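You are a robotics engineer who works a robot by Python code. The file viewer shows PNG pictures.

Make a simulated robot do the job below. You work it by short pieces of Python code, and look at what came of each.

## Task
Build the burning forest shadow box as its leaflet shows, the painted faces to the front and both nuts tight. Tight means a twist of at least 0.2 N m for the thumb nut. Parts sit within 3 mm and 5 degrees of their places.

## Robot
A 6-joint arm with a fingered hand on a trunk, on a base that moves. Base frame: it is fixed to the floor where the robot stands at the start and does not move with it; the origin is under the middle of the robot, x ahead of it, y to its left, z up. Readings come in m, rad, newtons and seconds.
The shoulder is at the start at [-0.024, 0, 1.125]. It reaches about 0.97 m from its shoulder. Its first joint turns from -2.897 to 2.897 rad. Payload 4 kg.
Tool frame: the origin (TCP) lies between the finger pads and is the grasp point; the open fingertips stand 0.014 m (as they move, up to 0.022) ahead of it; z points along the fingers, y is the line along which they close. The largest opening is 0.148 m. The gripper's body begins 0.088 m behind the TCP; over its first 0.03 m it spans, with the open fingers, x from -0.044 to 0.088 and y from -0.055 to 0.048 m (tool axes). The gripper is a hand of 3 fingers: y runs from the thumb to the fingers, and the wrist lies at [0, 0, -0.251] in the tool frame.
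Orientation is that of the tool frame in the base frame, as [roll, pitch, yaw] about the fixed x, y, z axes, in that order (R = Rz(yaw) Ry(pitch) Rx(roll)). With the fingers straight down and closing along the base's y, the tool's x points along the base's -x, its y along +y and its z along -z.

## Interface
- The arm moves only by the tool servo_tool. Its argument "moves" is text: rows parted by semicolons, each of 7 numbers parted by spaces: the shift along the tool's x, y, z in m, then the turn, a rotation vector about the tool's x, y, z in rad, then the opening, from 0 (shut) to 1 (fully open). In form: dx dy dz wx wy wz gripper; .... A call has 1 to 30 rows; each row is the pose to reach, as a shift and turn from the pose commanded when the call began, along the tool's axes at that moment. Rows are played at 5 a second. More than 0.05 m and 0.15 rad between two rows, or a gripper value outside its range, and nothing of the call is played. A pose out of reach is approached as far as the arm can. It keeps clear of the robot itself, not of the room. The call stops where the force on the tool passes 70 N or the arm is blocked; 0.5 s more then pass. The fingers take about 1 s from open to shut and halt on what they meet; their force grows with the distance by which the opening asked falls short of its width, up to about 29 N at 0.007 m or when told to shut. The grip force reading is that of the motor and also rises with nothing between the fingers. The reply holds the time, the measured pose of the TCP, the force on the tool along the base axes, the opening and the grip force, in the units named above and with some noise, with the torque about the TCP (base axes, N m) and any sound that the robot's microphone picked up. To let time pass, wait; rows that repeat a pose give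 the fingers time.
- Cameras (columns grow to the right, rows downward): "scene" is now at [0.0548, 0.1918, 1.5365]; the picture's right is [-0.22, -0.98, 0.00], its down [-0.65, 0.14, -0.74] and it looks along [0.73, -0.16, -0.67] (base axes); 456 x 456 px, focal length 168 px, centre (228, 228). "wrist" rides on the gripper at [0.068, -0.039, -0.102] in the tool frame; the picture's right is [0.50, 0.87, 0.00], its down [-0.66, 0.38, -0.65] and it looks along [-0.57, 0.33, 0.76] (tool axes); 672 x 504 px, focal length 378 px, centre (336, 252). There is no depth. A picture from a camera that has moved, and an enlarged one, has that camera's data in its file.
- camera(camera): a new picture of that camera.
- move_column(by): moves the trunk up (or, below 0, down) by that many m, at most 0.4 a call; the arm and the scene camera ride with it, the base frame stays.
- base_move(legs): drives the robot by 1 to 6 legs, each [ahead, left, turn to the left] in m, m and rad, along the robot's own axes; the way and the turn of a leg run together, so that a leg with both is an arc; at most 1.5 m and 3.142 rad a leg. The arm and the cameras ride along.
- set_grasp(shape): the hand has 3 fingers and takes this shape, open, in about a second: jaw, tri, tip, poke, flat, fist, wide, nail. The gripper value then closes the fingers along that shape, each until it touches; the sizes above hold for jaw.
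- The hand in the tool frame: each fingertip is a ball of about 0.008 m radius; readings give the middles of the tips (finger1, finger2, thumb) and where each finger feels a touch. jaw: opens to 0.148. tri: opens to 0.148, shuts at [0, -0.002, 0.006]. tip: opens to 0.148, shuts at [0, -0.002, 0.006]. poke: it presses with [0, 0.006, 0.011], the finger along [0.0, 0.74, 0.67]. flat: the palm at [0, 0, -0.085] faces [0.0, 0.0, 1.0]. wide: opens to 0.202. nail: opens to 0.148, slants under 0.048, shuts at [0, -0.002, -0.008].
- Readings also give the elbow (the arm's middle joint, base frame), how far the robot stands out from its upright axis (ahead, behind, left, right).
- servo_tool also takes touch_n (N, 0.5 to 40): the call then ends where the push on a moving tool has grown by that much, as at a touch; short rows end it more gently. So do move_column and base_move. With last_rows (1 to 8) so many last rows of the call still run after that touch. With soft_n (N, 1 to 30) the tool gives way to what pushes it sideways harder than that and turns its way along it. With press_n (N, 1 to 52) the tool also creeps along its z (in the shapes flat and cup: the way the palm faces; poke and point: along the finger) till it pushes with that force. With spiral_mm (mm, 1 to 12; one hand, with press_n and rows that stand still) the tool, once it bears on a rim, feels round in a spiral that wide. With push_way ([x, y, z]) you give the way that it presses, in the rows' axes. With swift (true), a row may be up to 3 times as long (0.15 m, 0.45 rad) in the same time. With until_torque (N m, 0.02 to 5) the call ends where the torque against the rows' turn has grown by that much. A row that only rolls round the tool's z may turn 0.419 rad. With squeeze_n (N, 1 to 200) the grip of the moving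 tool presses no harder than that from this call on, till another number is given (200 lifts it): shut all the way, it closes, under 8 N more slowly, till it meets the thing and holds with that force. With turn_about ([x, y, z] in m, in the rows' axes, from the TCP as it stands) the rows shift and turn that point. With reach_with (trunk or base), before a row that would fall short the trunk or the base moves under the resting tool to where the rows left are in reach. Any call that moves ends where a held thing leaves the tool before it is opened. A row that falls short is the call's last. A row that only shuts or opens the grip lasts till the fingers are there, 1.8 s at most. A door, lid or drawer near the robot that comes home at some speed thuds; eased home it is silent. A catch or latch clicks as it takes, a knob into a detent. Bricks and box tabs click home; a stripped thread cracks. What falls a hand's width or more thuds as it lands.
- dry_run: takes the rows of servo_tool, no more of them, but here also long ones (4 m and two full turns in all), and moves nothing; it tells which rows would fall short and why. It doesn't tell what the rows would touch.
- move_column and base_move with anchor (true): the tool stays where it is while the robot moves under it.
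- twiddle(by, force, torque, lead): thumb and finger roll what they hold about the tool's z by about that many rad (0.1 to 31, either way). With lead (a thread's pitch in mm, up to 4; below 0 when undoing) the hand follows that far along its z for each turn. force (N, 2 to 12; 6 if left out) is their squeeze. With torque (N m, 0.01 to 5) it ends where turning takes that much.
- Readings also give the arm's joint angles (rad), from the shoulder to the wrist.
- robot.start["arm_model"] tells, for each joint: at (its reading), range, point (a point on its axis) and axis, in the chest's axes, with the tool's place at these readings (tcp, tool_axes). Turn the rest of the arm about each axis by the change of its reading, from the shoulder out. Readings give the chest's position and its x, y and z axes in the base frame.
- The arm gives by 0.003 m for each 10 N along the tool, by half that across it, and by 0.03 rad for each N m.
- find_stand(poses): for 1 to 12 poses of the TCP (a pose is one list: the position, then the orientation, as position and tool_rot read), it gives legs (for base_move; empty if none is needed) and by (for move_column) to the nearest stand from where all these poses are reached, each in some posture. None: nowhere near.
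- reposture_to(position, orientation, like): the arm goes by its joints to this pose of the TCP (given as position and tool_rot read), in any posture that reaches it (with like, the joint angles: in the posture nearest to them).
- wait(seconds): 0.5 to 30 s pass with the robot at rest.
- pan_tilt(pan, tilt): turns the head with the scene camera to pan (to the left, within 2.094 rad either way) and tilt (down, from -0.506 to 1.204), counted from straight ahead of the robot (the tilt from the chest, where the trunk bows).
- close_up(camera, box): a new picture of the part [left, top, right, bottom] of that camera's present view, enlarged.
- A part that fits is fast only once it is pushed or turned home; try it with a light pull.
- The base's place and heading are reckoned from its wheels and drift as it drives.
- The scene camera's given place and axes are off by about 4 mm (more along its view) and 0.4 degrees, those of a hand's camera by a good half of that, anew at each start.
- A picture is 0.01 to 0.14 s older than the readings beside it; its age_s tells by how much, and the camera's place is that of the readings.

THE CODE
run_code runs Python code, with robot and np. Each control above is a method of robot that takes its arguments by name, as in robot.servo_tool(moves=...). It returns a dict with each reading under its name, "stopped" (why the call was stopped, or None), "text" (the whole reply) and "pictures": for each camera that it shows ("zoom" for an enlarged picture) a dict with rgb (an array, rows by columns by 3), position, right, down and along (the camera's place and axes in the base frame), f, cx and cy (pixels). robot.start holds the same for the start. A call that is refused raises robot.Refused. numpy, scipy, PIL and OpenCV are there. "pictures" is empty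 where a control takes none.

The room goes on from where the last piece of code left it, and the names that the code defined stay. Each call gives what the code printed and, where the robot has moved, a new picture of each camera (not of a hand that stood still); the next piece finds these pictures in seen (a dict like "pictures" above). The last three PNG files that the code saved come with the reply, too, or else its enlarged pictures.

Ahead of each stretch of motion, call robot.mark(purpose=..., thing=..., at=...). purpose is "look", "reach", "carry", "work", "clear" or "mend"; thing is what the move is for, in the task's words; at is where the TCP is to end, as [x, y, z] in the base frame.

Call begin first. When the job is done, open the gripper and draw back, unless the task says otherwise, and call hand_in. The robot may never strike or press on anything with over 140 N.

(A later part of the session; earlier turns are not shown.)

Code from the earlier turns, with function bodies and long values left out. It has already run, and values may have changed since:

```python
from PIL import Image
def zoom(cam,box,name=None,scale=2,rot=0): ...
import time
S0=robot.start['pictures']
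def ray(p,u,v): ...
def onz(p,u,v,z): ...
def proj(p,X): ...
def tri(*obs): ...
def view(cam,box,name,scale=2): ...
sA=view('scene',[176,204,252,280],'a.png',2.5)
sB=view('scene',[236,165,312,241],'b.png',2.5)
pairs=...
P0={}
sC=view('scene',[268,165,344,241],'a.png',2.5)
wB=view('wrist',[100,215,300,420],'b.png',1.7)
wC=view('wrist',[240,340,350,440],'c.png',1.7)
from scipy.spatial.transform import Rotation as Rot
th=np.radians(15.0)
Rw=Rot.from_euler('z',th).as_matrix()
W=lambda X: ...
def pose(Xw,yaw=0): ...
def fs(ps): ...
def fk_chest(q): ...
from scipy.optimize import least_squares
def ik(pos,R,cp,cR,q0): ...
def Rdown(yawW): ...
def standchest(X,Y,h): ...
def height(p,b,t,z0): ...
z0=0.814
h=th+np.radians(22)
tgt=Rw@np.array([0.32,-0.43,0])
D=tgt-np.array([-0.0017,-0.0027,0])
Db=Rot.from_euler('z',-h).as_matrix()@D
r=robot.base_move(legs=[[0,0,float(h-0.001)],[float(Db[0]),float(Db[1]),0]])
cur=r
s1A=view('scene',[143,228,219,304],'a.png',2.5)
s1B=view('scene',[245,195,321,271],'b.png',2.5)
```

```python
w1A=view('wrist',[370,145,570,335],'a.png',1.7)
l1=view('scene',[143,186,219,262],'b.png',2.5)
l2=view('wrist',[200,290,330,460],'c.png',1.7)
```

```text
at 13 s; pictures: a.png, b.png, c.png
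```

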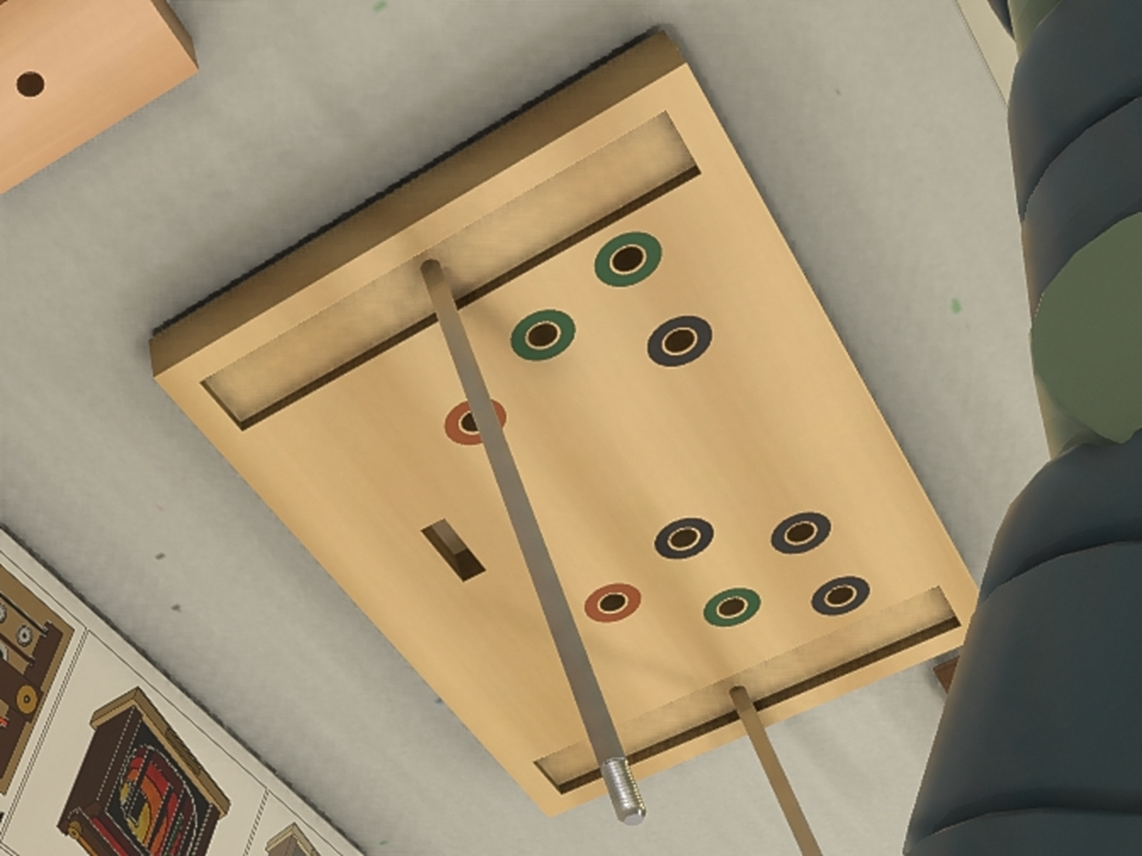

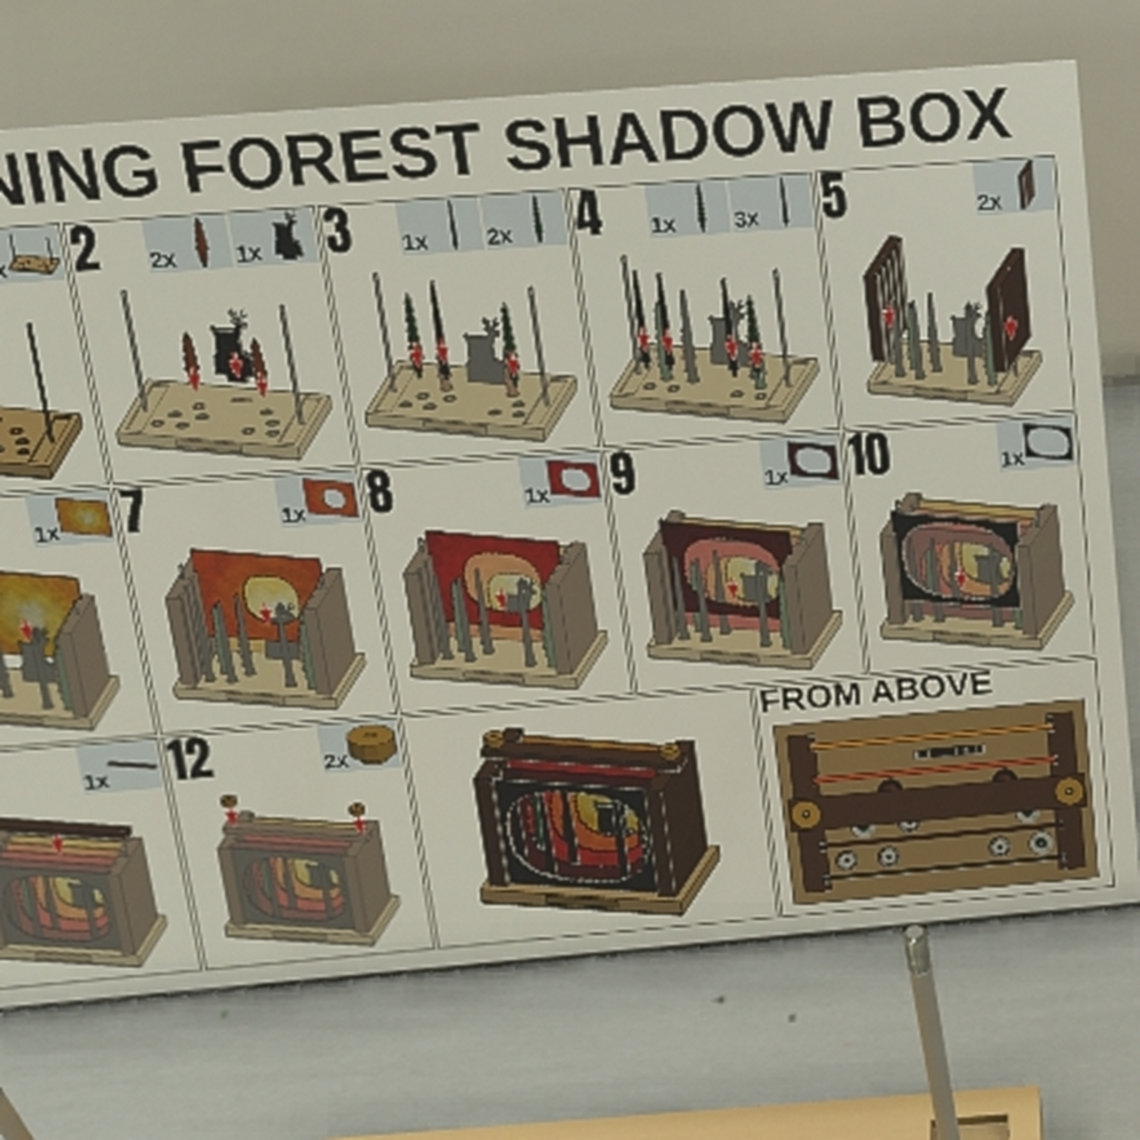

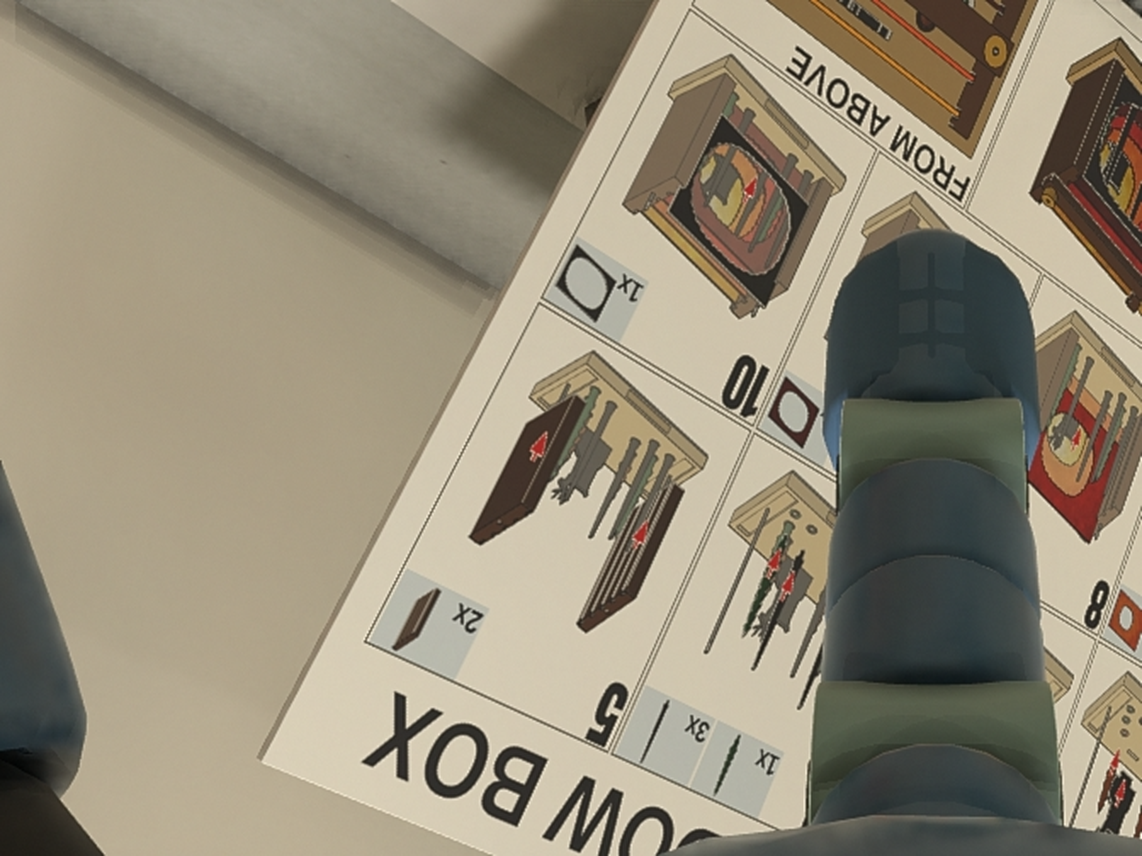

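```python
from scipy.ndimage import map_coordinates, gaussian_filter1d
def samp(p,X):
    uv=proj(p,X.reshape(-1,3))
    img=p['rgb'].astype(float)
    out=np.stack([map_coordinates(img[...,c],[uv[:,1]-.5,uv[:,0]-.5],order=1,mode='constant',cval=np.nan) for c in range(3)],-1)
    return out.reshape(X.shape[:-1]+(3,))
def fitcircle(pts,thr=0.00025,R0=None):
    best=None;rng=np.random.default_rng(0)
    def ls(q):
        m=q.mean(0);q=q-m
        s=np.linalg.lstsq(np.c_[2*q,np.ones(len(q))],(q**2).sum(1),rcond=None)[0]
        return s[:2]+m,np.sqrt(max(s[2]+s[0]**2+s[1]**2,0))
    for i in range(120):
        c,R=ls(pts[rng.choice(len(pts),3,replace=False)])
        if R0 and abs(R-R0)>0.12*R0: continue
        inl=np.abs(np.linalg.norm(pts-c,axis=1)-R)<thr
        if best is None or inl.sum()>best.sum(): best=inl
    if best is None or best.sum()<5: return None,None,0
    for i in range(2):
        c,R=ls(pts[best]);best=np.abs(np.linalg.norm(pts-c,axis=1)-R)<thr
        if best.sum()<5: return None,None,0
    return c,R,best.mean()
def circle(p,C,R0,w,sign=1,thr=0.00025):
    C=np.array(C,float);an=np.linspace(0,2*np.pi,90,endpoint=False)
    for it in range(3):
        rr=np.arange(R0-w,R0+w,0.00005)
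        X=C+np.stack([np.outer(np.cos(an),rr),np.outer(np.sin(an),rr),np.zeros((len(an),len(rr)))],-1)
        g=samp(p,X)@np.array([.3,.59,.11]);ok=~np.isnan(g).any(1)
        if ok.sum()<30: return None,None,0
        d=sign*gaussian_filter1d(np.nan_to_num(g),4,axis=1,order=1)
        k=d.argmax(1);ok&=(k>1)&(k<len(rr)-2)
        if ok.sum()<20: return None,None,0
        pts=X[np.arange(len(an)),k,:2][ok]
        c,R,fr=fitcircle(pts,thr,R0)
        if c is None: return None,None,0
        C[:2]=c;w=max(w*0.6,0.001)
    return C,R,fr*ok.mean()
rings=['oL','oR','kM','gML','gMR','kF1','kF2','kF3','gF']
guess={'sA':{k:pairs[k][0] for k in rings},'wA':{k:pairs[k][1] for k in rings},
's1A':dict(oL=(454,692),oR=(793,665),kM=(487,785),gML=(344,797),gMR=(849,755),kF1=(263,905),kF2=(396,894),kF3=(750,864),gF=(880,853)),
'w1A':dict(oL=(612,602),oR=(475,421),kM=(684,538),gML=(732,607),gMR=(543,334),kF1=(840,595),kF2=(801,532),kF3=(680,340),gF=(628,259))}
OBS=[] # (cam, stand, pic(no rgb), name, u, v, weight)
def strip(p): return {k:v for k,v in p.items() if k!='rgb'}
for nm,cam,stn in [('sA','s',0),('wA','w',0),('s1A','s',1),('w1A','w',1)]:
    p=globals()[nm]
    for k in rings:
        C,R,fr=circle(p,onz(p,*guess[nm][k],0.822),0.0102,0.002)
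        print(nm,k,W(C),round(R,5),round(fr,2),proj(p,C))
        OBS.append((cam,stn,strip(p),k,*proj(p,C),1.0))
```

```text
sA oL [ 0.6899 -0.0101  0.822 ] 0.0097 1.0 [481.3897 702.8417]
sA oR [ 0.6896 -0.1145  0.822 ] 0.0097 1.0 [735.3143 606.4144]
sA kM [ 0.6576 -0.024   0.822 ] 0.00965 0.97 [551.22   750.2152]
sA gML [0.6577 0.0182 0.822 ] 0.00969 1.0 [442.2282 792.9419]
sA gMR [ 0.6573 -0.1324  0.822 ] 0.00969 1.0 [816.3945 646.7145]
sA kF1 [0.6257 0.0364 0.822 ] 0.00966 0.99 [427.5672 878.0573]
sA kF2 [ 0.6255 -0.0017  0.822 ] 0.00968 1.0 [529.7159 837.1782]
sA kF3 [ 0.6252 -0.1041  0.822 ] 0.00966 0.99 [789.2388 732.7667]
sA gF [ 0.625  -0.1422  0.822 ] 0.00968 0.96 [881.0744 695.8895]
wA oL [ 0.6793 -0.0078  0.822 ] 0.00964 0.99 [630.4929 456.9664]
wA oR [ 0.6791 -0.1113  0.822 ] 0.00964 1.0 [336.4078 405.1798]
wA kM [ 0.6474 -0.0215  0.822 ] 0.00959 1.0 [625.2024 390.8144]
wA gML [0.6476 0.0203 0.822 ] 0.00963 1.0 [743.5131 412.4873]
wA gMR [ 0.6472 -0.1291  0.822 ] 0.00963 1.0 [308.2695 333.0856]
wA kF1 [0.6158 0.0384 0.822 ] 0.00961 1.0 [833.7425 360.3979]
wA kF2 [0.6157 0.0006 0.822 ] 0.00961 1.0 [724.788  339.8295]
wA kF3 [ 0.6155 -0.101   0.822 ] 0.00962 1.0 [420.9402 282.4623]
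wA gF [ 0.6154 -0.1389  0.822 ] 0.00965 1.0 [303.0896 260.1616]
s1A oL [0.6866 0.007  0.822 ] 0.00969 0.99 [454.0761 692.9067]
s1A oR [ 0.6875 -0.0972  0.822 ] 0.0097 1.0 [793.6378 665.6755]
s1A kM [ 0.6546 -0.0074  0.822 ] 0.00965 1.0 [487.1705 785.7116]
s1A gML [0.6542 0.0347 0.822 ] 0.00966 1.0 [344.5376 797.5283]
s1A gMR [ 0.6555 -0.1155  0.822 ] 0.00966 1.0 [849.0916 755.9491]
s1A kF1 [0.6219 0.0524 0.822 ] 0.00965 1.0 [263.0719 906.1214]
s1A kF2 [0.6223 0.0144 0.822 ] 0.00966 1.0 [396.4369 894.7703]
s1A kF3 [ 0.6232 -0.0878  0.822 ] 0.00966 1.0 [750.1326 864.6596]
s1A gF [ 0.6235 -0.1258  0.822 ] 0.00967 1.0 [880.3261 853.5943]
w1A oL [0.6792 0.004  0.822 ] 0.00961 1.0 [612.7444 603.1625]
w1A oR [ 0.6801 -0.0989  0.822 ] 0.00963 0.8 [475.3316 421.7909]
w1A kM [ 0.6476 -0.01    0.822 ] 0.00958 1.0 [684.1527 538.79  ]
w1A gML [0.6472 0.0315 0.822 ] 0.00961 1.0 [732.007  607.6168]
w1A gMR [ 0.6484 -0.1169  0.822 ] 0.00961 1.0 [543.0106 335.579 ]
w1A kF1 [0.6153 0.0491 0.822 ] 0.0096 1.0 [840.5883 596.1549]
w1A kF2 [0.6156 0.0115 0.822 ] 0.00959 1.0 [800.8682 533.4092]
w1A kF3 [ 0.6164 -0.0893  0.822 ] 0.0096 1.0 [679.5819 341.5429]
w1A gF [ 0.6167 -0.127   0.822 ] 0.00961 1.0 [627.994  259.7508]
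at 13 s; pictures: none, as the robot has not moved
```

```python
from scipy.spatial.transform import Slerp
B=lambda X:Rw@np.array(X,float)
def Rof(r): return Rot.from_euler('xyz',r['tool_rot']).as_matrix()
def yawof(R):
    Rr=Rw.T@R@np.diag([-1.,1,-1]);return np.degrees(Rot.from_matrix(Rr).as_euler('xyz'))
def Rt(yaw,tilt=0,roll=0):  # degrees; tilt about the closing axis
    return Rdown(np.radians(yaw))@Rot.from_euler('y',np.radians(tilt)).as_matrix()@Rot.from_euler('x',np.radians(roll)).as_matrix()
G=1.0
def status(r=None):
    r=r or cur
    print('t',r['clock'],'pos',W(r['position']),'rpy',yawof(Rof(r)).round(2),'F',W(r['wrist_force']).round(1),'T',W(r['wrist_torque']).round(2),'open',r['opening'],'grip',r['grip_force'],'q',r['joint angles'],'stop',r['stopped'])
    extra=[l for l in r['text'].split('\n') if not any(l.startswith(k) for k in ('clock','position','tool_rot','wrist_','opening','grip_force','shape','fingertips','joint','elbow','trunk','robot x','stands','chest','head','stops so'))]
    if extra: print('   ',extra)
def rows_for(poses,base=None):
    p0,R0=base or (np.array(cur['position']),Rof(cur))
    return '; '.join(' '.join('%.5f'%x for x in np.r_[R0.T@(p-p0),Rot.from_matrix(R0.T@R).as_rotvec(),g]) for p,R,g in poses)
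def plan(wps,vmax=0.042,wmax=0.13,blend=0.04,nmin=2):
    # wps: list of (posW or None, R or None, g or None); None R/g are interpolated
    P=[np.array(cur['position'])]+[B(w[0]) for w in wps];Rs=[Rof(cur)]+[w[1] for w in wps];Gs=[G]+[w[2] for w in wps]
    if Rs[-1] is None: Rs[-1]=[x for x in Rs if x is not None][-1]
    if Gs[-1] is None: Gs[-1]=[x for x in Gs if x is not None][-1]
    L=np.r_[0,np.cumsum([max(np.linalg.norm(P[i+1]-P[i]),1e-5) for i in range(len(P)-1)])]
    s=np.linspace(0,L[-1],600);PP=np.array(P)
    X=np.stack([np.interp(s,L,PP[:,k]) for k in range(3)],1)
    bl=blend if hasattr(blend,'__len__') else [blend]*(len(P)-2)
    for i in range(1,len(P)-1):
        b=min(bl[i-1],(L[i]-L[i-1])*(0.5 if i>1 else 0.95),(L[i+1]-L[i])*(0.5 if i<len(P)-2 else 0.95))
        if b<1e-4: continue
        a=P[i]+(P[i-1]-P[i])*b/(L[i]-L[i-1]);c=P[i]+(P[i+1]-P[i])*b/(L[i+1]-L[i])
        m=np.abs(s-L[i])<b;t=((s[m]-L[i]+b)/(2*b))[:,None]
        X[m]=(1-t)**2*a+2*t*(1-t)*P[i]+t*t*c
    ki=[i for i in range(len(P)) if Rs[i] is not None]
    RR=Slerp(L[ki],Rot.from_matrix([Rs[i] for i in ki]))(np.clip(s,0,L[-1]))
    gi=[i for i in range(len(P)) if Gs[i] is not None];GG=np.interp(s,L[gi],[Gs[i] for i in gi])
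    dc=np.maximum(np.linalg.norm(np.diff(X,axis=0),axis=1)/vmax,(RR[:-1].inv()*RR[1:]).magnitude()/wmax)+1e-9
    C=np.r_[0,np.cumsum(dc)]
    N=nmin
    while True:
        v=np.minimum(np.minimum(np.arange(1,N+1)/2.5,np.arange(N,0,-1)/3.0),1.0)
        if v.sum()>=C[-1]: break
        N+=1
    c=np.cumsum(v)/v.sum()*C[-1];k=np.interp(c,C,np.arange(len(C)))
    sl=Slerp(np.arange(len(C)),RR)(np.clip(k,0,len(C)-1)).as_matrix()
    return [(np.array([np.interp(kk,np.arange(len(C)),X[:,j]) for j in range(3)]),sl[i],float(np.interp(kk,np.arange(len(C)),GG))) for i,kk in enumerate(k)]
LOG=[]
def play(poses,quiet=False,**kw):
    global cur,G
    base=None
    for i in range(0,len(poses),30):
        ch=poses[i:i+30]
        cur=robot.servo_tool(moves=rows_for(ch,base),**kw);G=ch[-1][2];base=(ch[-1][0],ch[-1][1]);LOG.append(strip({k:v for k,v in cur.items() if k!='pictures'}))
        if cur['stopped']: break
    if not quiet: status()
    return cur
def go(wps,vmax=0.042,wmax=0.13,blend=0.04,nmin=2,**kw): return play(plan(wps,vmax,wmax,blend,nmin),**kw)
def dry(wps,**kw):
    ps=plan(wps,**kw);st=max(1,int(np.ceil(len(ps)/29)));r=robot.dry_run(moves=rows_for(ps[::-1][::st][::-1]));print(len(ps),'rows:',r['text'])
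op=lambda w:w/0.148
for n,uv in dict(g1=(183,974),g2=(313,935),o1=(458,952),k1=(583,909),k2=(730,927),k3=(851,888),o2=(998,908)).items(): print(n,W(onz(s1B,*uv,0.814)))
wp=[([0.729,-0.498,1.0],Rt(-30),op(0.03))]
dry(wp)
robot.mark(purpose='reach',thing='first brown tree',at=list(B([0.729,-0.498,0.884])))
go(wp)
```

```text
g1 [ 0.7369 -0.3987  0.814 ]
g2 [ 0.7487 -0.4458  0.814 ]
o1 [ 0.7381 -0.4928  0.814 ]
k1 [ 0.7517 -0.5402  0.814 ]
k2 [ 0.7405 -0.5877  0.814 ]
k3 [ 0.7527 -0.6348  0.814 ]
o2 [ 0.7406 -0.6817  0.814 ]
9 rows: every row is in reach
fingertips at the last pose, as now bent (base frame): [[0.774, -0.235, 0.994], [0.911, -0.272, 0.994], [0.81, -0.372, 0.994]]
t 15.6 pos [ 0.7278 -0.5001  0.9981] rpy [  0.15  -0.11 -30.1 ] F [-0.4 -0.3  0.3] T [ 0.01  0.02 -0.01] open 0.0321 grip 3.5 q [0.634, 0.284, 0.0, 1.929, 0.108, 0.822, -1.354] stop None
at 16 s; pictures: scene, wrist
```

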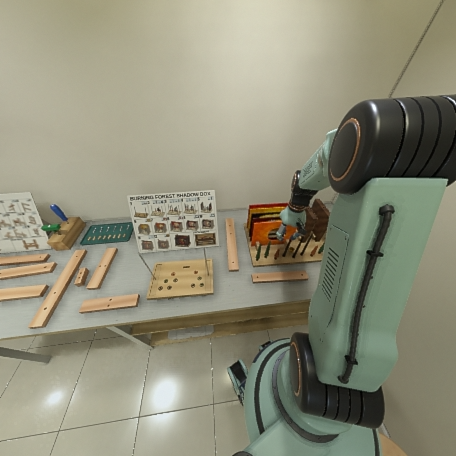

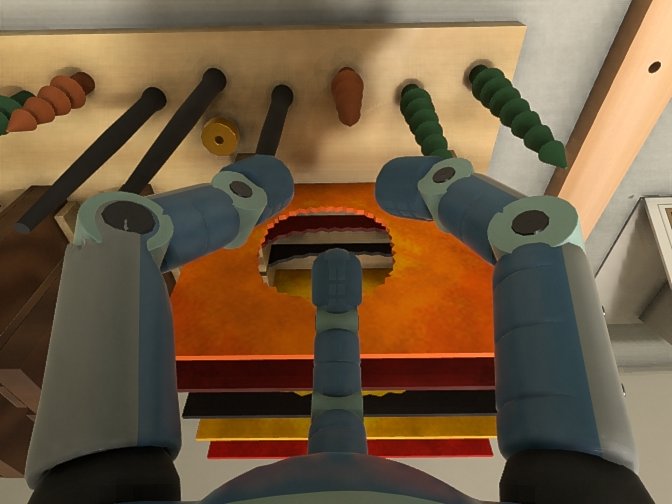

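```python
w2=view('wrist',[0,0,672,504],'a.png',1.7)
def toolpic(p,r=None):
    r=r or cur;R=Rof(r);t=np.array(r['position'])
    q=dict(p);q['position']=R.T@(np.array(p['position'])-t)
    for k in('right','down','along'): q[k]=R.T@np.array(p[k])
    return q
tp=toolpic(w2);print(strip(tp))
def onplane(p,u,v,n,d):
    o,dd=ray(p,u,v);n=np.array(n,float);return o+dd*(d-o@n)/(dd@n)
for nm,uv in dict(mid=(130,215),dist=(240,188),midout=(78,215),base=(110,470),tip=(290,180)).items(): print(nm,onplane(tp,uv[0]*1.7,uv[1]*1.7,[1,0,0],0.008))
print(cur['fingertips'])
w2a=view('wrist',[290,40,402,124+10],'b.png',1.7)
s2=view('scene',[245,195,321,271],'c.png',2.5)
```

```text
{'position': array([ 0.0696, -0.0387, -0.1011]), 'right': array([0.498 , 0.8672, 0.0015]), 'down': array([-0.6556,  0.3775, -0.6539]), 'along': array([-0.5677,  0.3246,  0.7566]), 'f': 642.6, 'cx': 571.1999999999999, 'cy': 428.4, 'age_s': 0.031}
mid [ 0.008  -0.0534 -0.036 ]
dist [ 0.008  -0.0344 -0.0096]
midout [ 0.008  -0.0609 -0.0413]
base [ 0.008  -0.0375 -0.0824]
tip [ 0.008  -0.0207  0.0066]
[[0.0194, 0.0112, 0.0065], [-0.0203, 0.0108, 0.0067], [-0.0001, -0.0246, 0.0051]]
at 16 s; pictures: a.png, b.png, c.png
```

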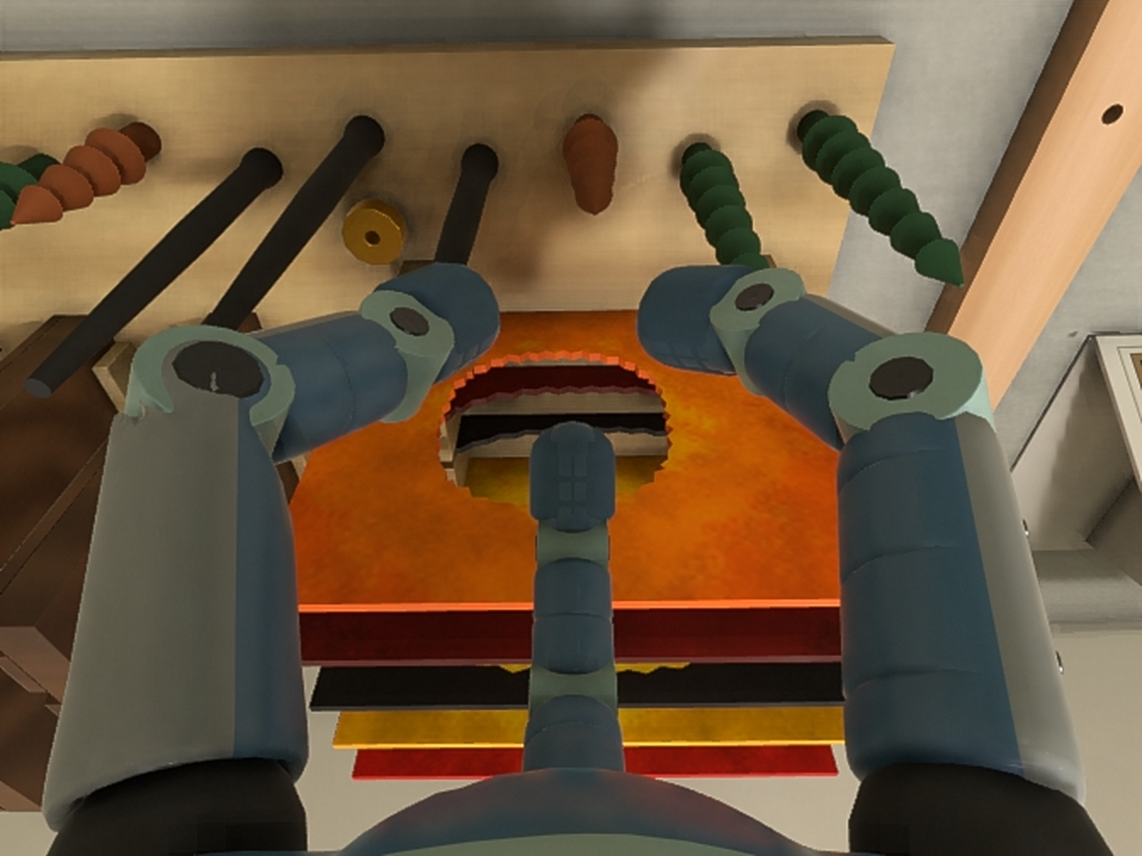

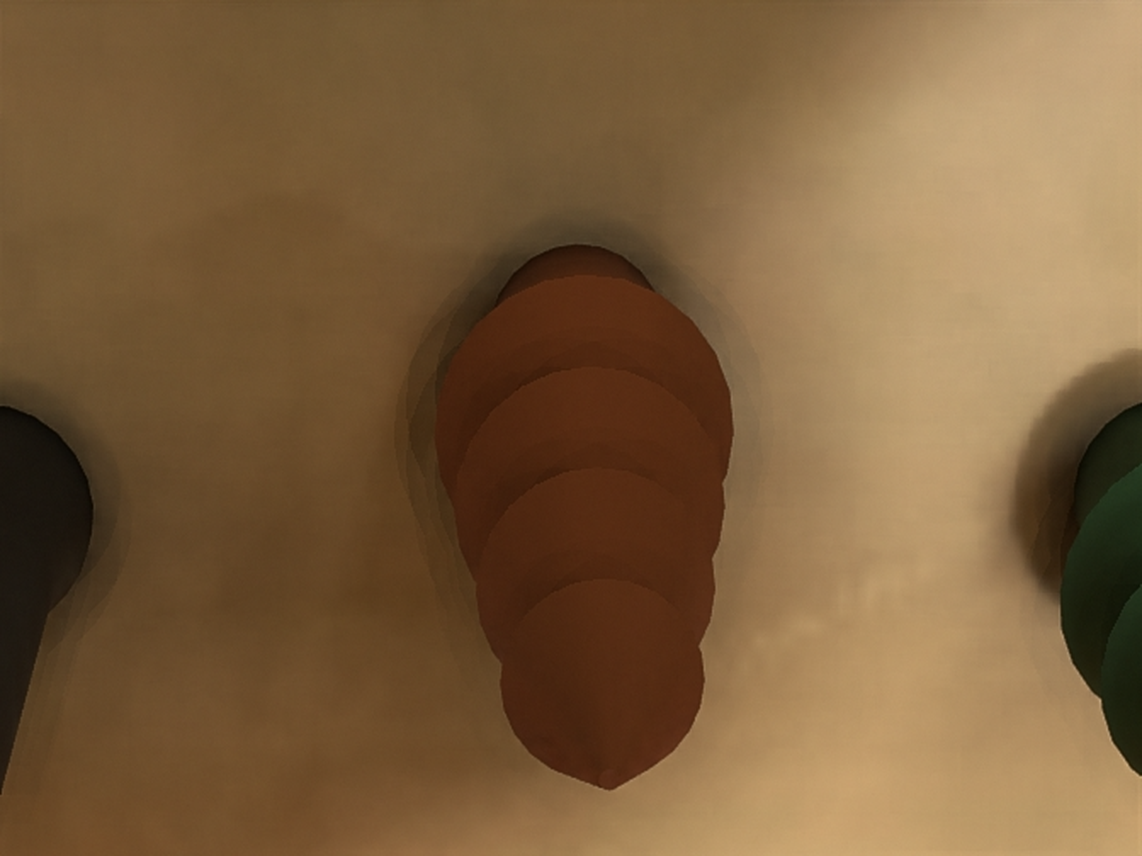

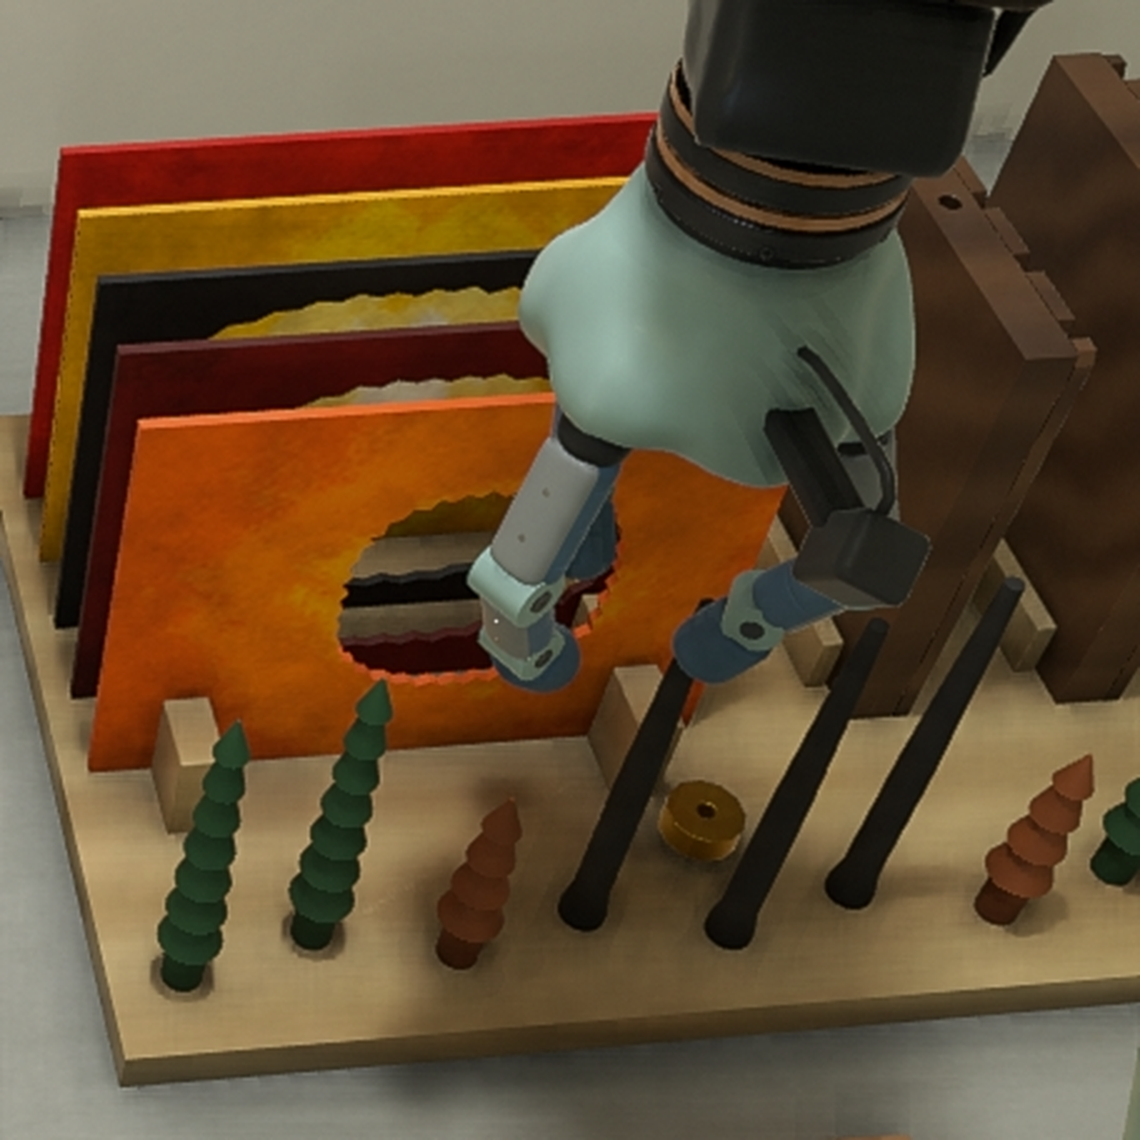

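```python
c=robot.camera(camera='wrist');print(c['text']);print(c.keys())
def camT(p): return np.array(p['position']),Rot.from_matrix(np.stack([p['right'],p['down'],p['along']],1)).as_matrix()
_p,_R=camT(S0['wrist']);_R0=Rof(robot.start)
print(_R0.T@(_p-np.array(robot.start['position'])),'\n',(_R0.T@_R).T)
w2b=view('wrist',[520,10,672,190],'a.png',1.7)
w2c=view('wrist',[0,110,160,250],'b.png',1.7)
w2d=view('wrist',[190,100,302,184],'c.png',1.7)
```

```text
taken
dict_keys(['stopped', 'text', 'taken', 'pictures'])
[ 0.0686 -0.0391 -0.1013] 
 [[ 0.4979  0.8673  0.0007]
 [-0.6562  0.3772 -0.6535]
 [-0.5671  0.3249  0.7569]]
at 16 s; pictures: a.png, b.png, c.png
```

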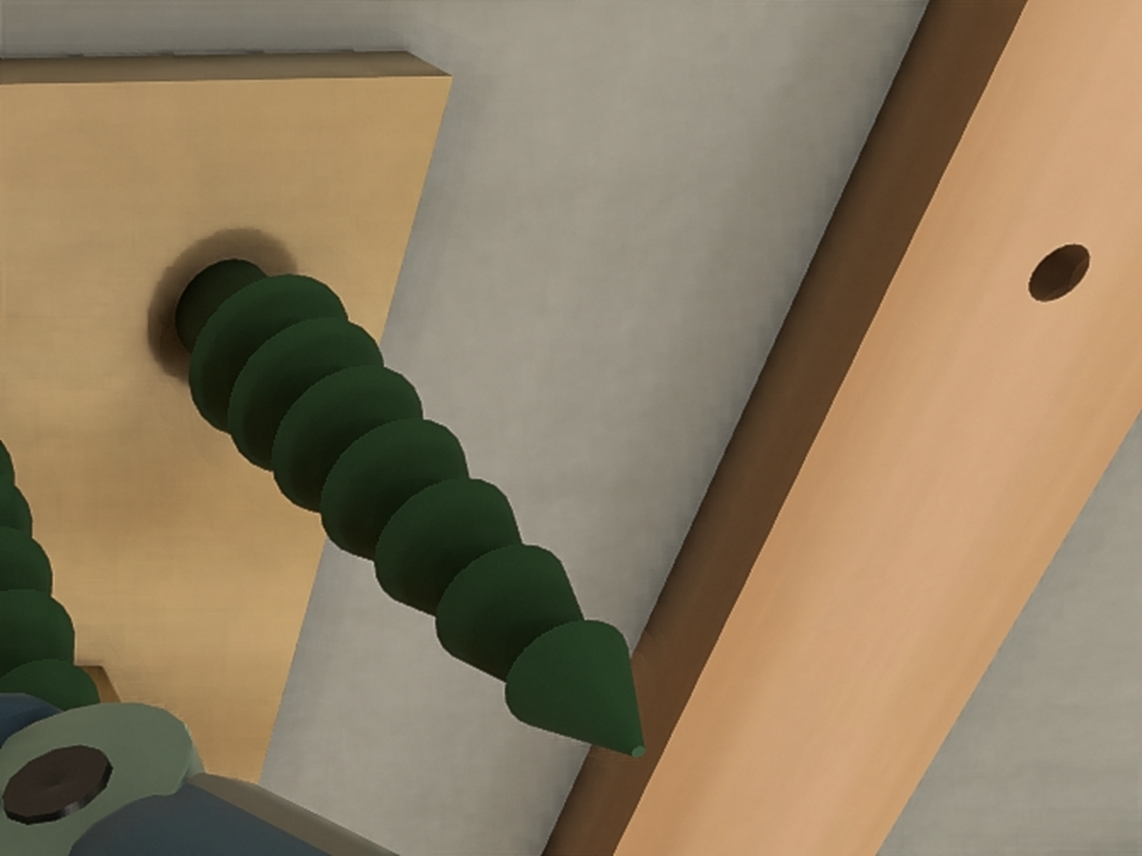

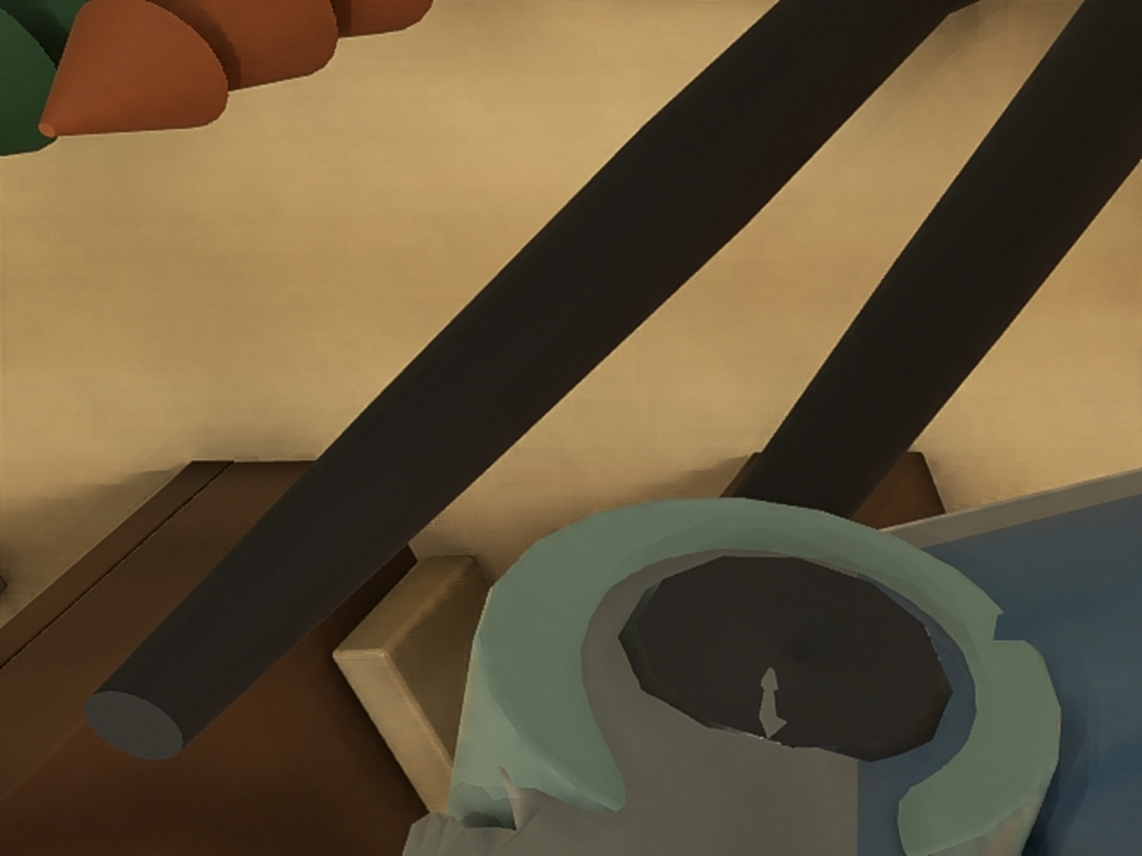

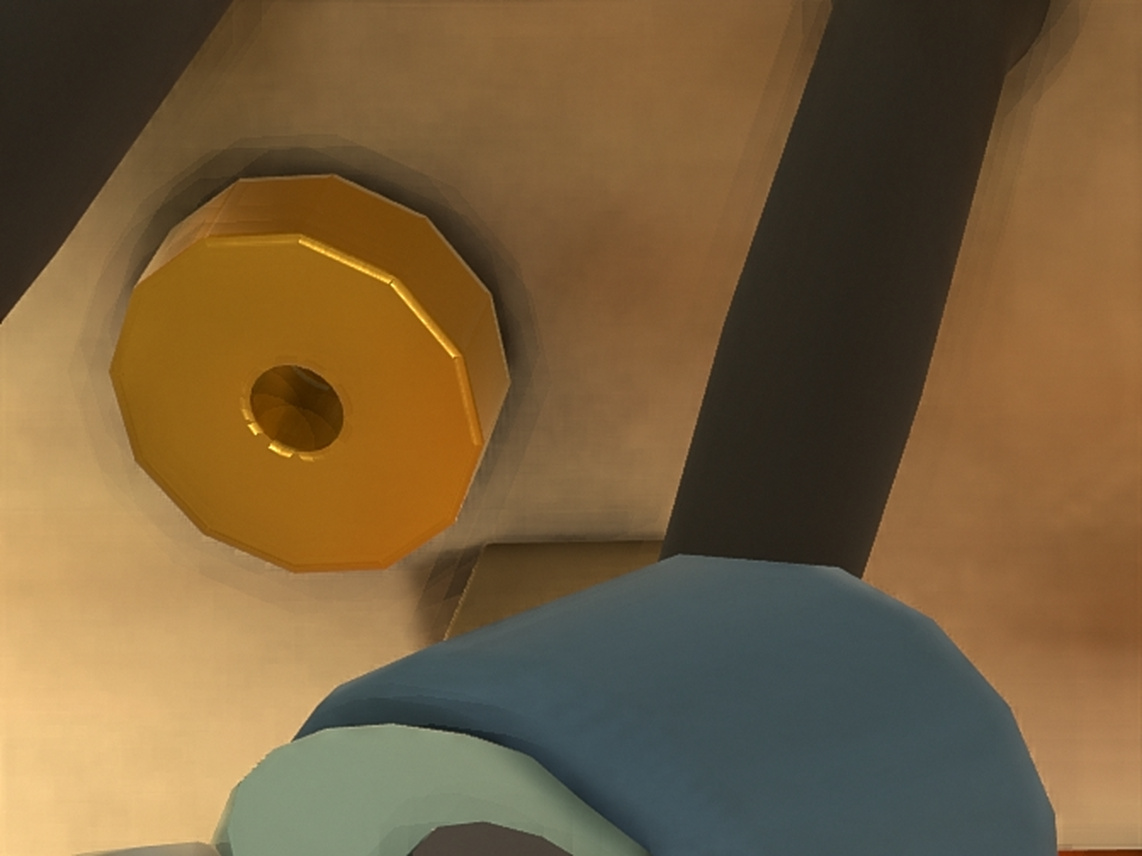

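```python
MP=_R0.T@(_p-np.array(robot.start['position']));MR=_R0.T@_R
def toolof(p):
    cp_,cR_=camT(p);R=cR_@MR.T;return cp_-R@MP,R
def refresh(dt=0.0):
    global cur
    if dt: time.sleep(dt)
    p=robot.camera(camera='wrist')['pictures']['wrist'];t,R=toolof(p)
    cur=dict(cur);cur['position']=t;cur['tool_rot']=Rot.from_matrix(R).as_euler('xyz');return p
for i in range(3):
    refresh();print(W(cur['position']),yawof(Rof(cur)))
def add(p,cam,d,w=1.0,stn=1):
    for k,(u,v) in d.items(): OBS.append((cam,stn,strip(p),k,u,v,w))
add(w2a,'w',dict(o1t=(610,780)),0.3)
add(w2b,'w',dict(g1t=(638,751),trayFL=(452,75),strip1=(1059,272)),0.4)
add(w2c,'w',dict(o2t=(47,130),k3t=(134,725)),0.4)
add(w2d,'w',dict(nut1=(297,408)),0.3)
add(s2,'s',dict(o1t=(512,799),g1t=(238,722),o2t=(1090,757),k3t=(1013,585),k2t=(878,626),g2t=(382,681),nut1=(707,810),trayFL=(126,1061)),0.4)
add(s1B,'s',dict(k1t=(708,607)),0.4)
add(w1A,'w',dict(strip1=(30,84),rodRt=(632,817)),0.4)
add(s1A,'s',dict(rodRt=(915,302)),0.3)
add(sA,'s',dict(strip1=(1076,402),rodRt=(906,172),rodLt=(207,397)),0.3,0)
add(wB,'w',dict(strip1=(686,388),trayFL=(445,298)),0.3,0)
add(wC,'w',dict(rodRt=(561,683)),0.2,0)
add(sB,'s',dict(o1t=(617,679),g1t=(453,644),g2t=(530,596),k1t=(720,494),k2t=(828,479),k3t=(890,440),o2t=(943,567),g3t=(1033,434),trayFL=(398,958),nut1=(696,700)),0.3,0)
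CAL={'s':np.zeros(6),'w':np.zeros(6),'st':np.zeros(6)};PTS={}
def corr(p,cam,stn=1,cal=None):
    cal=cal or CAL
    t,R=camT(p);c=cal[cam]
    t=t+R@c[:3];R=R@Rot.from_rotvec(c[3:]).as_matrix()
    if stn==0:
        Rs=Rot.from_rotvec(cal['st'][3:]).as_matrix();t=Rs@t+cal['st'][:3];R=Rs@R
    q=dict(p);q.update(position=t,right=R[:,0],down=R[:,1],along=R[:,2]);return q
def BA(verbose=True):
    global CAL
    names=sorted({o[3] for o in OBS if sum(x[3]==o[3] for x in OBS)>1})
    obs=[o for o in OBS if o[3] in names]
    groups={}
    for o in obs: groups.setdefault((o[0],o[1],tuple(o[2]['position']),tuple(o[2]['along']),o[2]['f'],o[2]['cx'],o[2]['cy']),[]).append(o)
    X0=[PTS[n] if n in PTS else tri(*[(corr(o[2],o[0],o[1]),o[4],o[5]) for o in obs if o[3]==n])[0] for n in names]
    poses=sorted({k[:4] for k in groups})
    def f(x,parts=False):
        cal={'s':x[:6],'w':x[6:12],'st':x[12:18]};dp=x[18:18+6*len(poses)].reshape(-1,6);X=x[18+6*len(poses):].reshape(-1,3);res=[]
        for k,g in groups.items():
            q=corr(g[0][2],k[0],k[1],cal);q=corr(q,'d',1,{'d':dp[poses.index(k[:4])]})
            uv=proj(q,X[[names.index(o[3]) for o in g]]);e=(uv-np.array([o[4:6] for o in g]))
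            if parts: print(k[0],k[1],{o[3]:tuple(np.round(ee,1).tolist()) for o,ee in zip(g,e) if np.abs(ee).max()*o[6]>0.5})
            res.append((e*np.array([o[6] for o in g])[:,None]/0.3).ravel())
        res+=[x[:3]/0.004,x[3:6]/0.007,x[6:9]/0.0022,x[9:12]/0.004,x[12:18]/np.array([.03,.03,.002,.001,.001,.03]),(dp/np.array([.0002]*3+[.0004]*3)).ravel()]
        zs=X[[names.index(k) for k in rings],2];res.append((zs-zs.mean())/0.00005)
        return np.concatenate(res)
    s=least_squares(f,np.r_[CAL['s'],CAL['w'],CAL['st'],np.zeros(6*len(poses)),np.ravel(X0)],x_scale=0.001,loss='soft_l1',f_scale=2)
    x=s.x;CAL={'s':x[:6],'w':x[6:12],'st':x[12:18]}
    for n,X in zip(names,x[18+6*len(poses):].reshape(-1,3)): PTS[n]=X
    sd=np.sqrt(np.diag(np.linalg.pinv(s.jac.T@s.jac)))
    if verbose:
        f(x,True);print('rms',np.sqrt((s.fun**2).mean()))
        for i,k in enumerate(CAL): print(k,CAL[k]*1000,'+-',(sd[6*i:6*i+6]*1000).round(1))
        for n in names: print(n,W(PTS[n]))
BA()
```

```text
[ 0.7272 -0.4993  0.998 ] [  0.1261  -0.161  -30.0951]
[ 0.7272 -0.4993  0.998 ] [  0.1261  -0.161  -30.0951]
[ 0.7272 -0.4993  0.998 ] [  0.1261  -0.161  -30.0951]
s 0 {}
w 0 {}
s 1 {}
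w 1 {}
w 1 {}
w 1 {}
w 1 {}
w 1 {}
s 1 {}
s 1 {}
w 0 {}
w 0 {}
s 0 {'k3t': (-0.3, -1.8), 'trayFL': (2.5, 0.7)}
rms 0.4709222285820192
s [-0.9177  3.4823 -3.3601 -2.612   2.2139 -0.3161] +- [1.5 1.9 2.  1.4 1.9 2.2]
w [-0.5958 -1.1329 -1.7698 -3.9076  1.912   0.7089] +- [0.7 1.4 1.7 1.  1.8 2.2]
st [-1.9662  3.6062 -1.2502 -0.4449  0.0149 12.6797] +- [1.5 1.4 0.7 0.7 0.8 0.7]
g1t [ 0.7284 -0.3976  0.9493]
g2t [ 0.7386 -0.443   0.952 ]
gF [ 0.6159 -0.1263  0.823 ]
gML [0.6465 0.0336 0.823 ]
gMR [ 0.6477 -0.116   0.823 ]
k1t [ 0.7418 -0.5382  0.9723]
k2t [ 0.7295 -0.5844  0.9739]
k3t [ 0.7425 -0.6314  0.9734]
kF1 [0.6144 0.0513 0.823 ]
kF2 [0.6147 0.0134 0.823 ]
kF3 [ 0.6156 -0.0883  0.823 ]
kM [ 0.6469 -0.0083  0.823 ]
nut1 [ 0.7678 -0.5861  0.8337]
o1t [ 0.729  -0.4916  0.9011]
o2t [ 0.7321 -0.6797  0.8993]
oL [0.6787 0.0059 0.823 ]
oR [ 0.6795 -0.0978  0.823 ]
rodRt [ 0.6645 -0.1557  1.0222]
strip1 [ 0.7233 -0.2773  0.817 ]
trayFL [ 0.6983 -0.3733  0.8143]
at 16 s; pictures: none, as the robot has not moved
```

```python
from PIL import ImageDraw
def cv(cam,box,name=None,scale=None):
    scale=scale or (1.7 if cam=='wrist' else 2.5)
    p=view(cam,box,name or 'tmp.bmp',scale);q=corr(p,cam[0]);q['raw']=strip(p);return q
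def overlay(q,name,pts=(),lines=(),balls=(),gain=1.0):
    a=q['rgb'] if gain==1 else (255*(q['rgb']/255.)**(1/gain)).astype(np.uint8)
    im=Image.fromarray(a);d=ImageDraw.Draw(im)
    for X in pts:
        u,v=proj(q,X)-.5;d.line([u-7,v,u+7,v],fill=(0,255,255));d.line([u,v-7,u,v+7],fill=(0,255,255))
    for L in lines: d.line([tuple(x-.5) for x in proj(q,np.array(L))],fill=(0,255,255))
    for X,rad in balls:
        n=X-q['position'];D=np.linalg.norm(n);n/=D;a=np.cross(n,[0,0,1.]);a/=np.linalg.norm(a);b=np.cross(n,a);an=np.linspace(0,2*np.pi,60)
        rr=rad*np.sqrt(1-(rad/D)**2);d.line([tuple(x-.5) for x in proj(q,X-n*rad**2/D+rr*(np.outer(np.cos(an),a)+np.outer(np.sin(an),b)))],fill=(255,0,255))
    im.save(name)
def ring(C,R,n=48):
    an=np.linspace(0,2*np.pi,n);return np.array(C)+R*np.stack([np.cos(an),np.sin(an),0*an],1)
def tipsB(): return np.array(cur['fingertips'])@Rof(cur).T+np.array(cur['position'])
q=cv('wrist',[220,140,452,314]);overlay(q,'a.png',pts=tipsB(),balls=[(x,0.008) for x in tipsB()],gain=1.5)
```

```text
at 16 s; pictures: a.png
```

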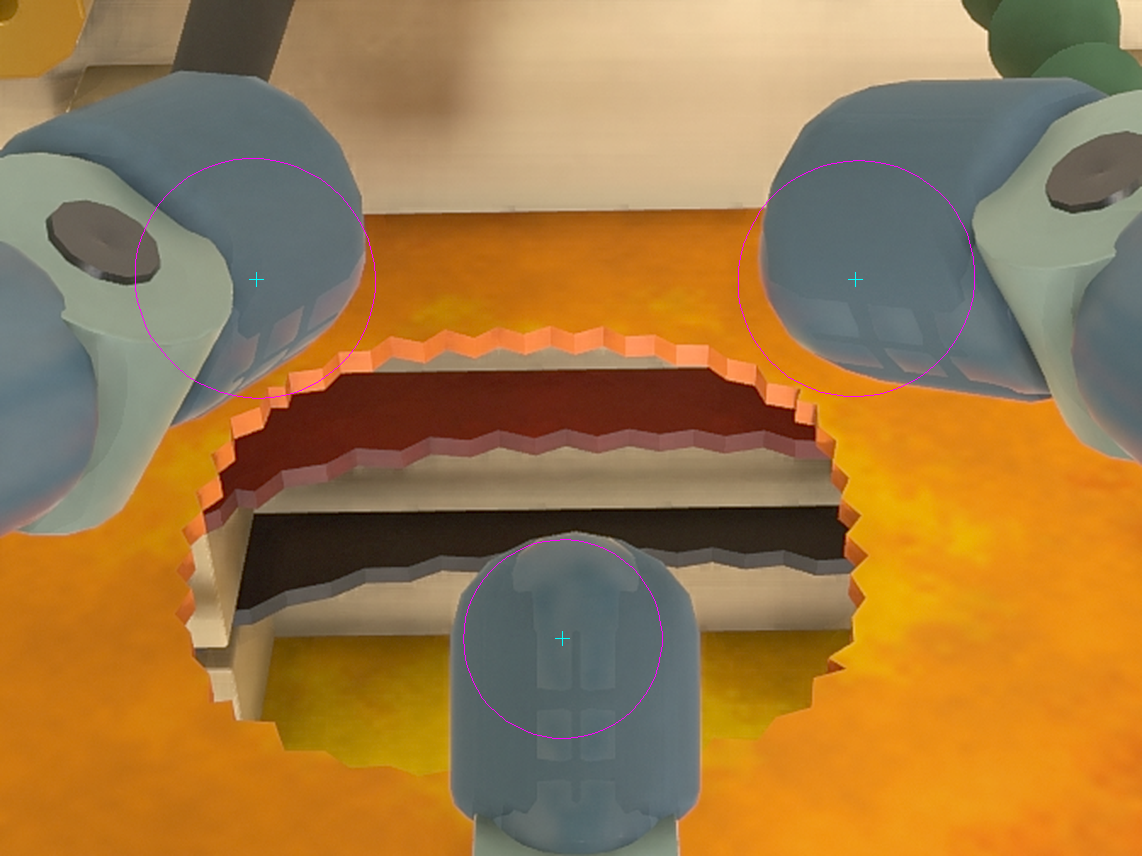

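```python
EXTRA=[(q['raw'],tipsB()[1].copy(),575.5)]
def BA(verbose=True):
    global CAL
    names=sorted({o[3] for o in OBS if sum(x[3]==o[3] for x in OBS)>1})
    obs=[o for o in OBS if o[3] in names]
    groups={}
    for o in obs: groups.setdefault((o[0],o[1],tuple(o[2]['position']),tuple(o[2]['along']),o[2]['f'],o[2]['cx'],o[2]['cy']),[]).append(o)
    X0=[PTS[n] if n in PTS else tri(*[(corr(o[2],o[0],o[1]),o[4],o[5]) for o in obs if o[3]==n])[0] for n in names]
    poses=sorted({k[:4] for k in groups})
    def f(x,parts=False):
        cal={'s':x[:6],'w':x[6:12],'st':x[12:18]};dp=x[18:18+6*len(poses)].reshape(-1,6);X=x[18+6*len(poses):].reshape(-1,3);res=[]
        for k,g in groups.items():
            q=corr(g[0][2],k[0],k[1],cal);q=corr(q,'d',1,{'d':dp[poses.index(k[:4])]})
            uv=proj(q,X[[names.index(o[3]) for o in g]]);e=(uv-np.array([o[4:6] for o in g]))
            if parts:
                dd={o[3]:tuple(np.round(ee,1).tolist()) for o,ee in zip(g,e) if np.abs(ee).max()*o[6]>0.5}
                if dd: print(k[0],k[1],dd)
            res.append((e*np.array([o[6] for o in g])[:,None]/0.3).ravel())
        res+=[x[:3]/0.004,x[3:6]/0.007,x[6:9]/0.0022,x[9:12]/0.004,x[12:18]/np.array([.03,.03,.002,.001,.001,.03]),(dp/np.array([.0002]*3+[.0004]*3)).ravel()]
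        zs=X[[names.index(k) for k in rings],2];res.append((zs-zs.mean())/0.00005)
        res.append([(proj(corr(p,'w',1,cal),X_)[0]-u)/4 for p,X_,u in EXTRA])
        return np.concatenate(res)
    s=least_squares(f,np.r_[CAL['s'],CAL['w'],CAL['st'],np.zeros(6*len(poses)),np.ravel(X0)],x_scale=0.001,loss='soft_l1',f_scale=2)
    x=s.x;CAL={'s':x[:6],'w':x[6:12],'st':x[12:18]}
    for n,X in zip(names,x[18+6*len(poses):].reshape(-1,3)): PTS[n]=X
    sd=np.sqrt(np.diag(np.linalg.pinv(s.jac.T@s.jac)))
    if verbose:
        f(x,True);print('rms',np.sqrt((s.fun**2).mean()),'pose dev',np.abs(x[18:18+6*len(poses)].reshape(-1,6)).max(0)*1000)
        for i,k in enumerate(CAL): print(k,CAL[k]*1000,'+-',(sd[6*i:6*i+6]*1000).round(1))
        for n in names: print(n,W(PTS[n]))
BA()
# side profile of the brown tree
qa=corr(w2a,'w');T=PTS['o1t']
def rim(q,T,vtop,ul,ur):
    # rim of a horizontal circle on the vertical axis through T: from its upper outline and its width
    def f(x):
        uv=proj(q,ring([T[0],T[1],x[0]],x[1],200));return [uv[:,1].min()-vtop,(uv[:,0].max()-uv[:,0].min())-(ur-ul)]
    return least_squares(f,[T[2]-0.03,0.008],x_scale=.001).x
for a in [(578,500,704),(467,476,715),(367,455,724),(276,436,733),(244,493,660)]: print(rim(qa,T,*a))
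```

```text
s 0 {'k3t': (-0.2, -1.8), 'trayFL': (2.5, 0.7)}
rms 0.47819098472983196 pose dev [0.0886 0.0621 0.1581 0.2189 0.2823 0.1836]
s [-1.1043  2.7574 -2.7528 -3.0665  3.3535  1.124 ] +- [1.5 1.8 1.9 1.3 1.7 1.8]
w [-1.2941 -1.1705 -1.478  -3.647   1.2416  2.4038] +- [0.4 1.4 1.6 0.9 1.8 1.7]
st [-1.693   4.2913 -1.0815 -0.6741 -0.0561 12.6839] +- [1.5 1.3 0.7 0.7 0.8 0.7]
g1t [ 0.7289 -0.3982  0.949 ]
g2t [ 0.7389 -0.4436  0.9517]
gF [ 0.6168 -0.1265  0.8227]
gML [0.6477 0.0333 0.8227]
gMR [ 0.6487 -0.1164  0.8227]
k1t [ 0.7418 -0.5387  0.9722]
k2t [ 0.7295 -0.5851  0.9737]
k3t [ 0.7423 -0.6319  0.9733]
kF1 [0.6156 0.0511 0.8227]
kF2 [0.6159 0.0132 0.8227]
kF3 [ 0.6166 -0.0886  0.8227]
kM [ 0.648  -0.0086  0.8227]
nut1 [ 0.7679 -0.5868  0.8333]
o1t [ 0.7293 -0.4923  0.9007]
o2t [ 0.732  -0.6803  0.8991]
oL [0.6798 0.0056 0.8227]
oR [ 0.6805 -0.0982  0.8227]
rodRt [ 0.6654 -0.1561  1.0219]
strip1 [ 0.7239 -0.2778  0.8167]
trayFL [ 0.6987 -0.3738  0.814 ]
[0.8855 0.0064]
[0.8699 0.0079]
[0.8544 0.0093]
[0.839  0.0108]
[0.8153 0.0065]
at 16 s; pictures: none, as the robot has not moved
```

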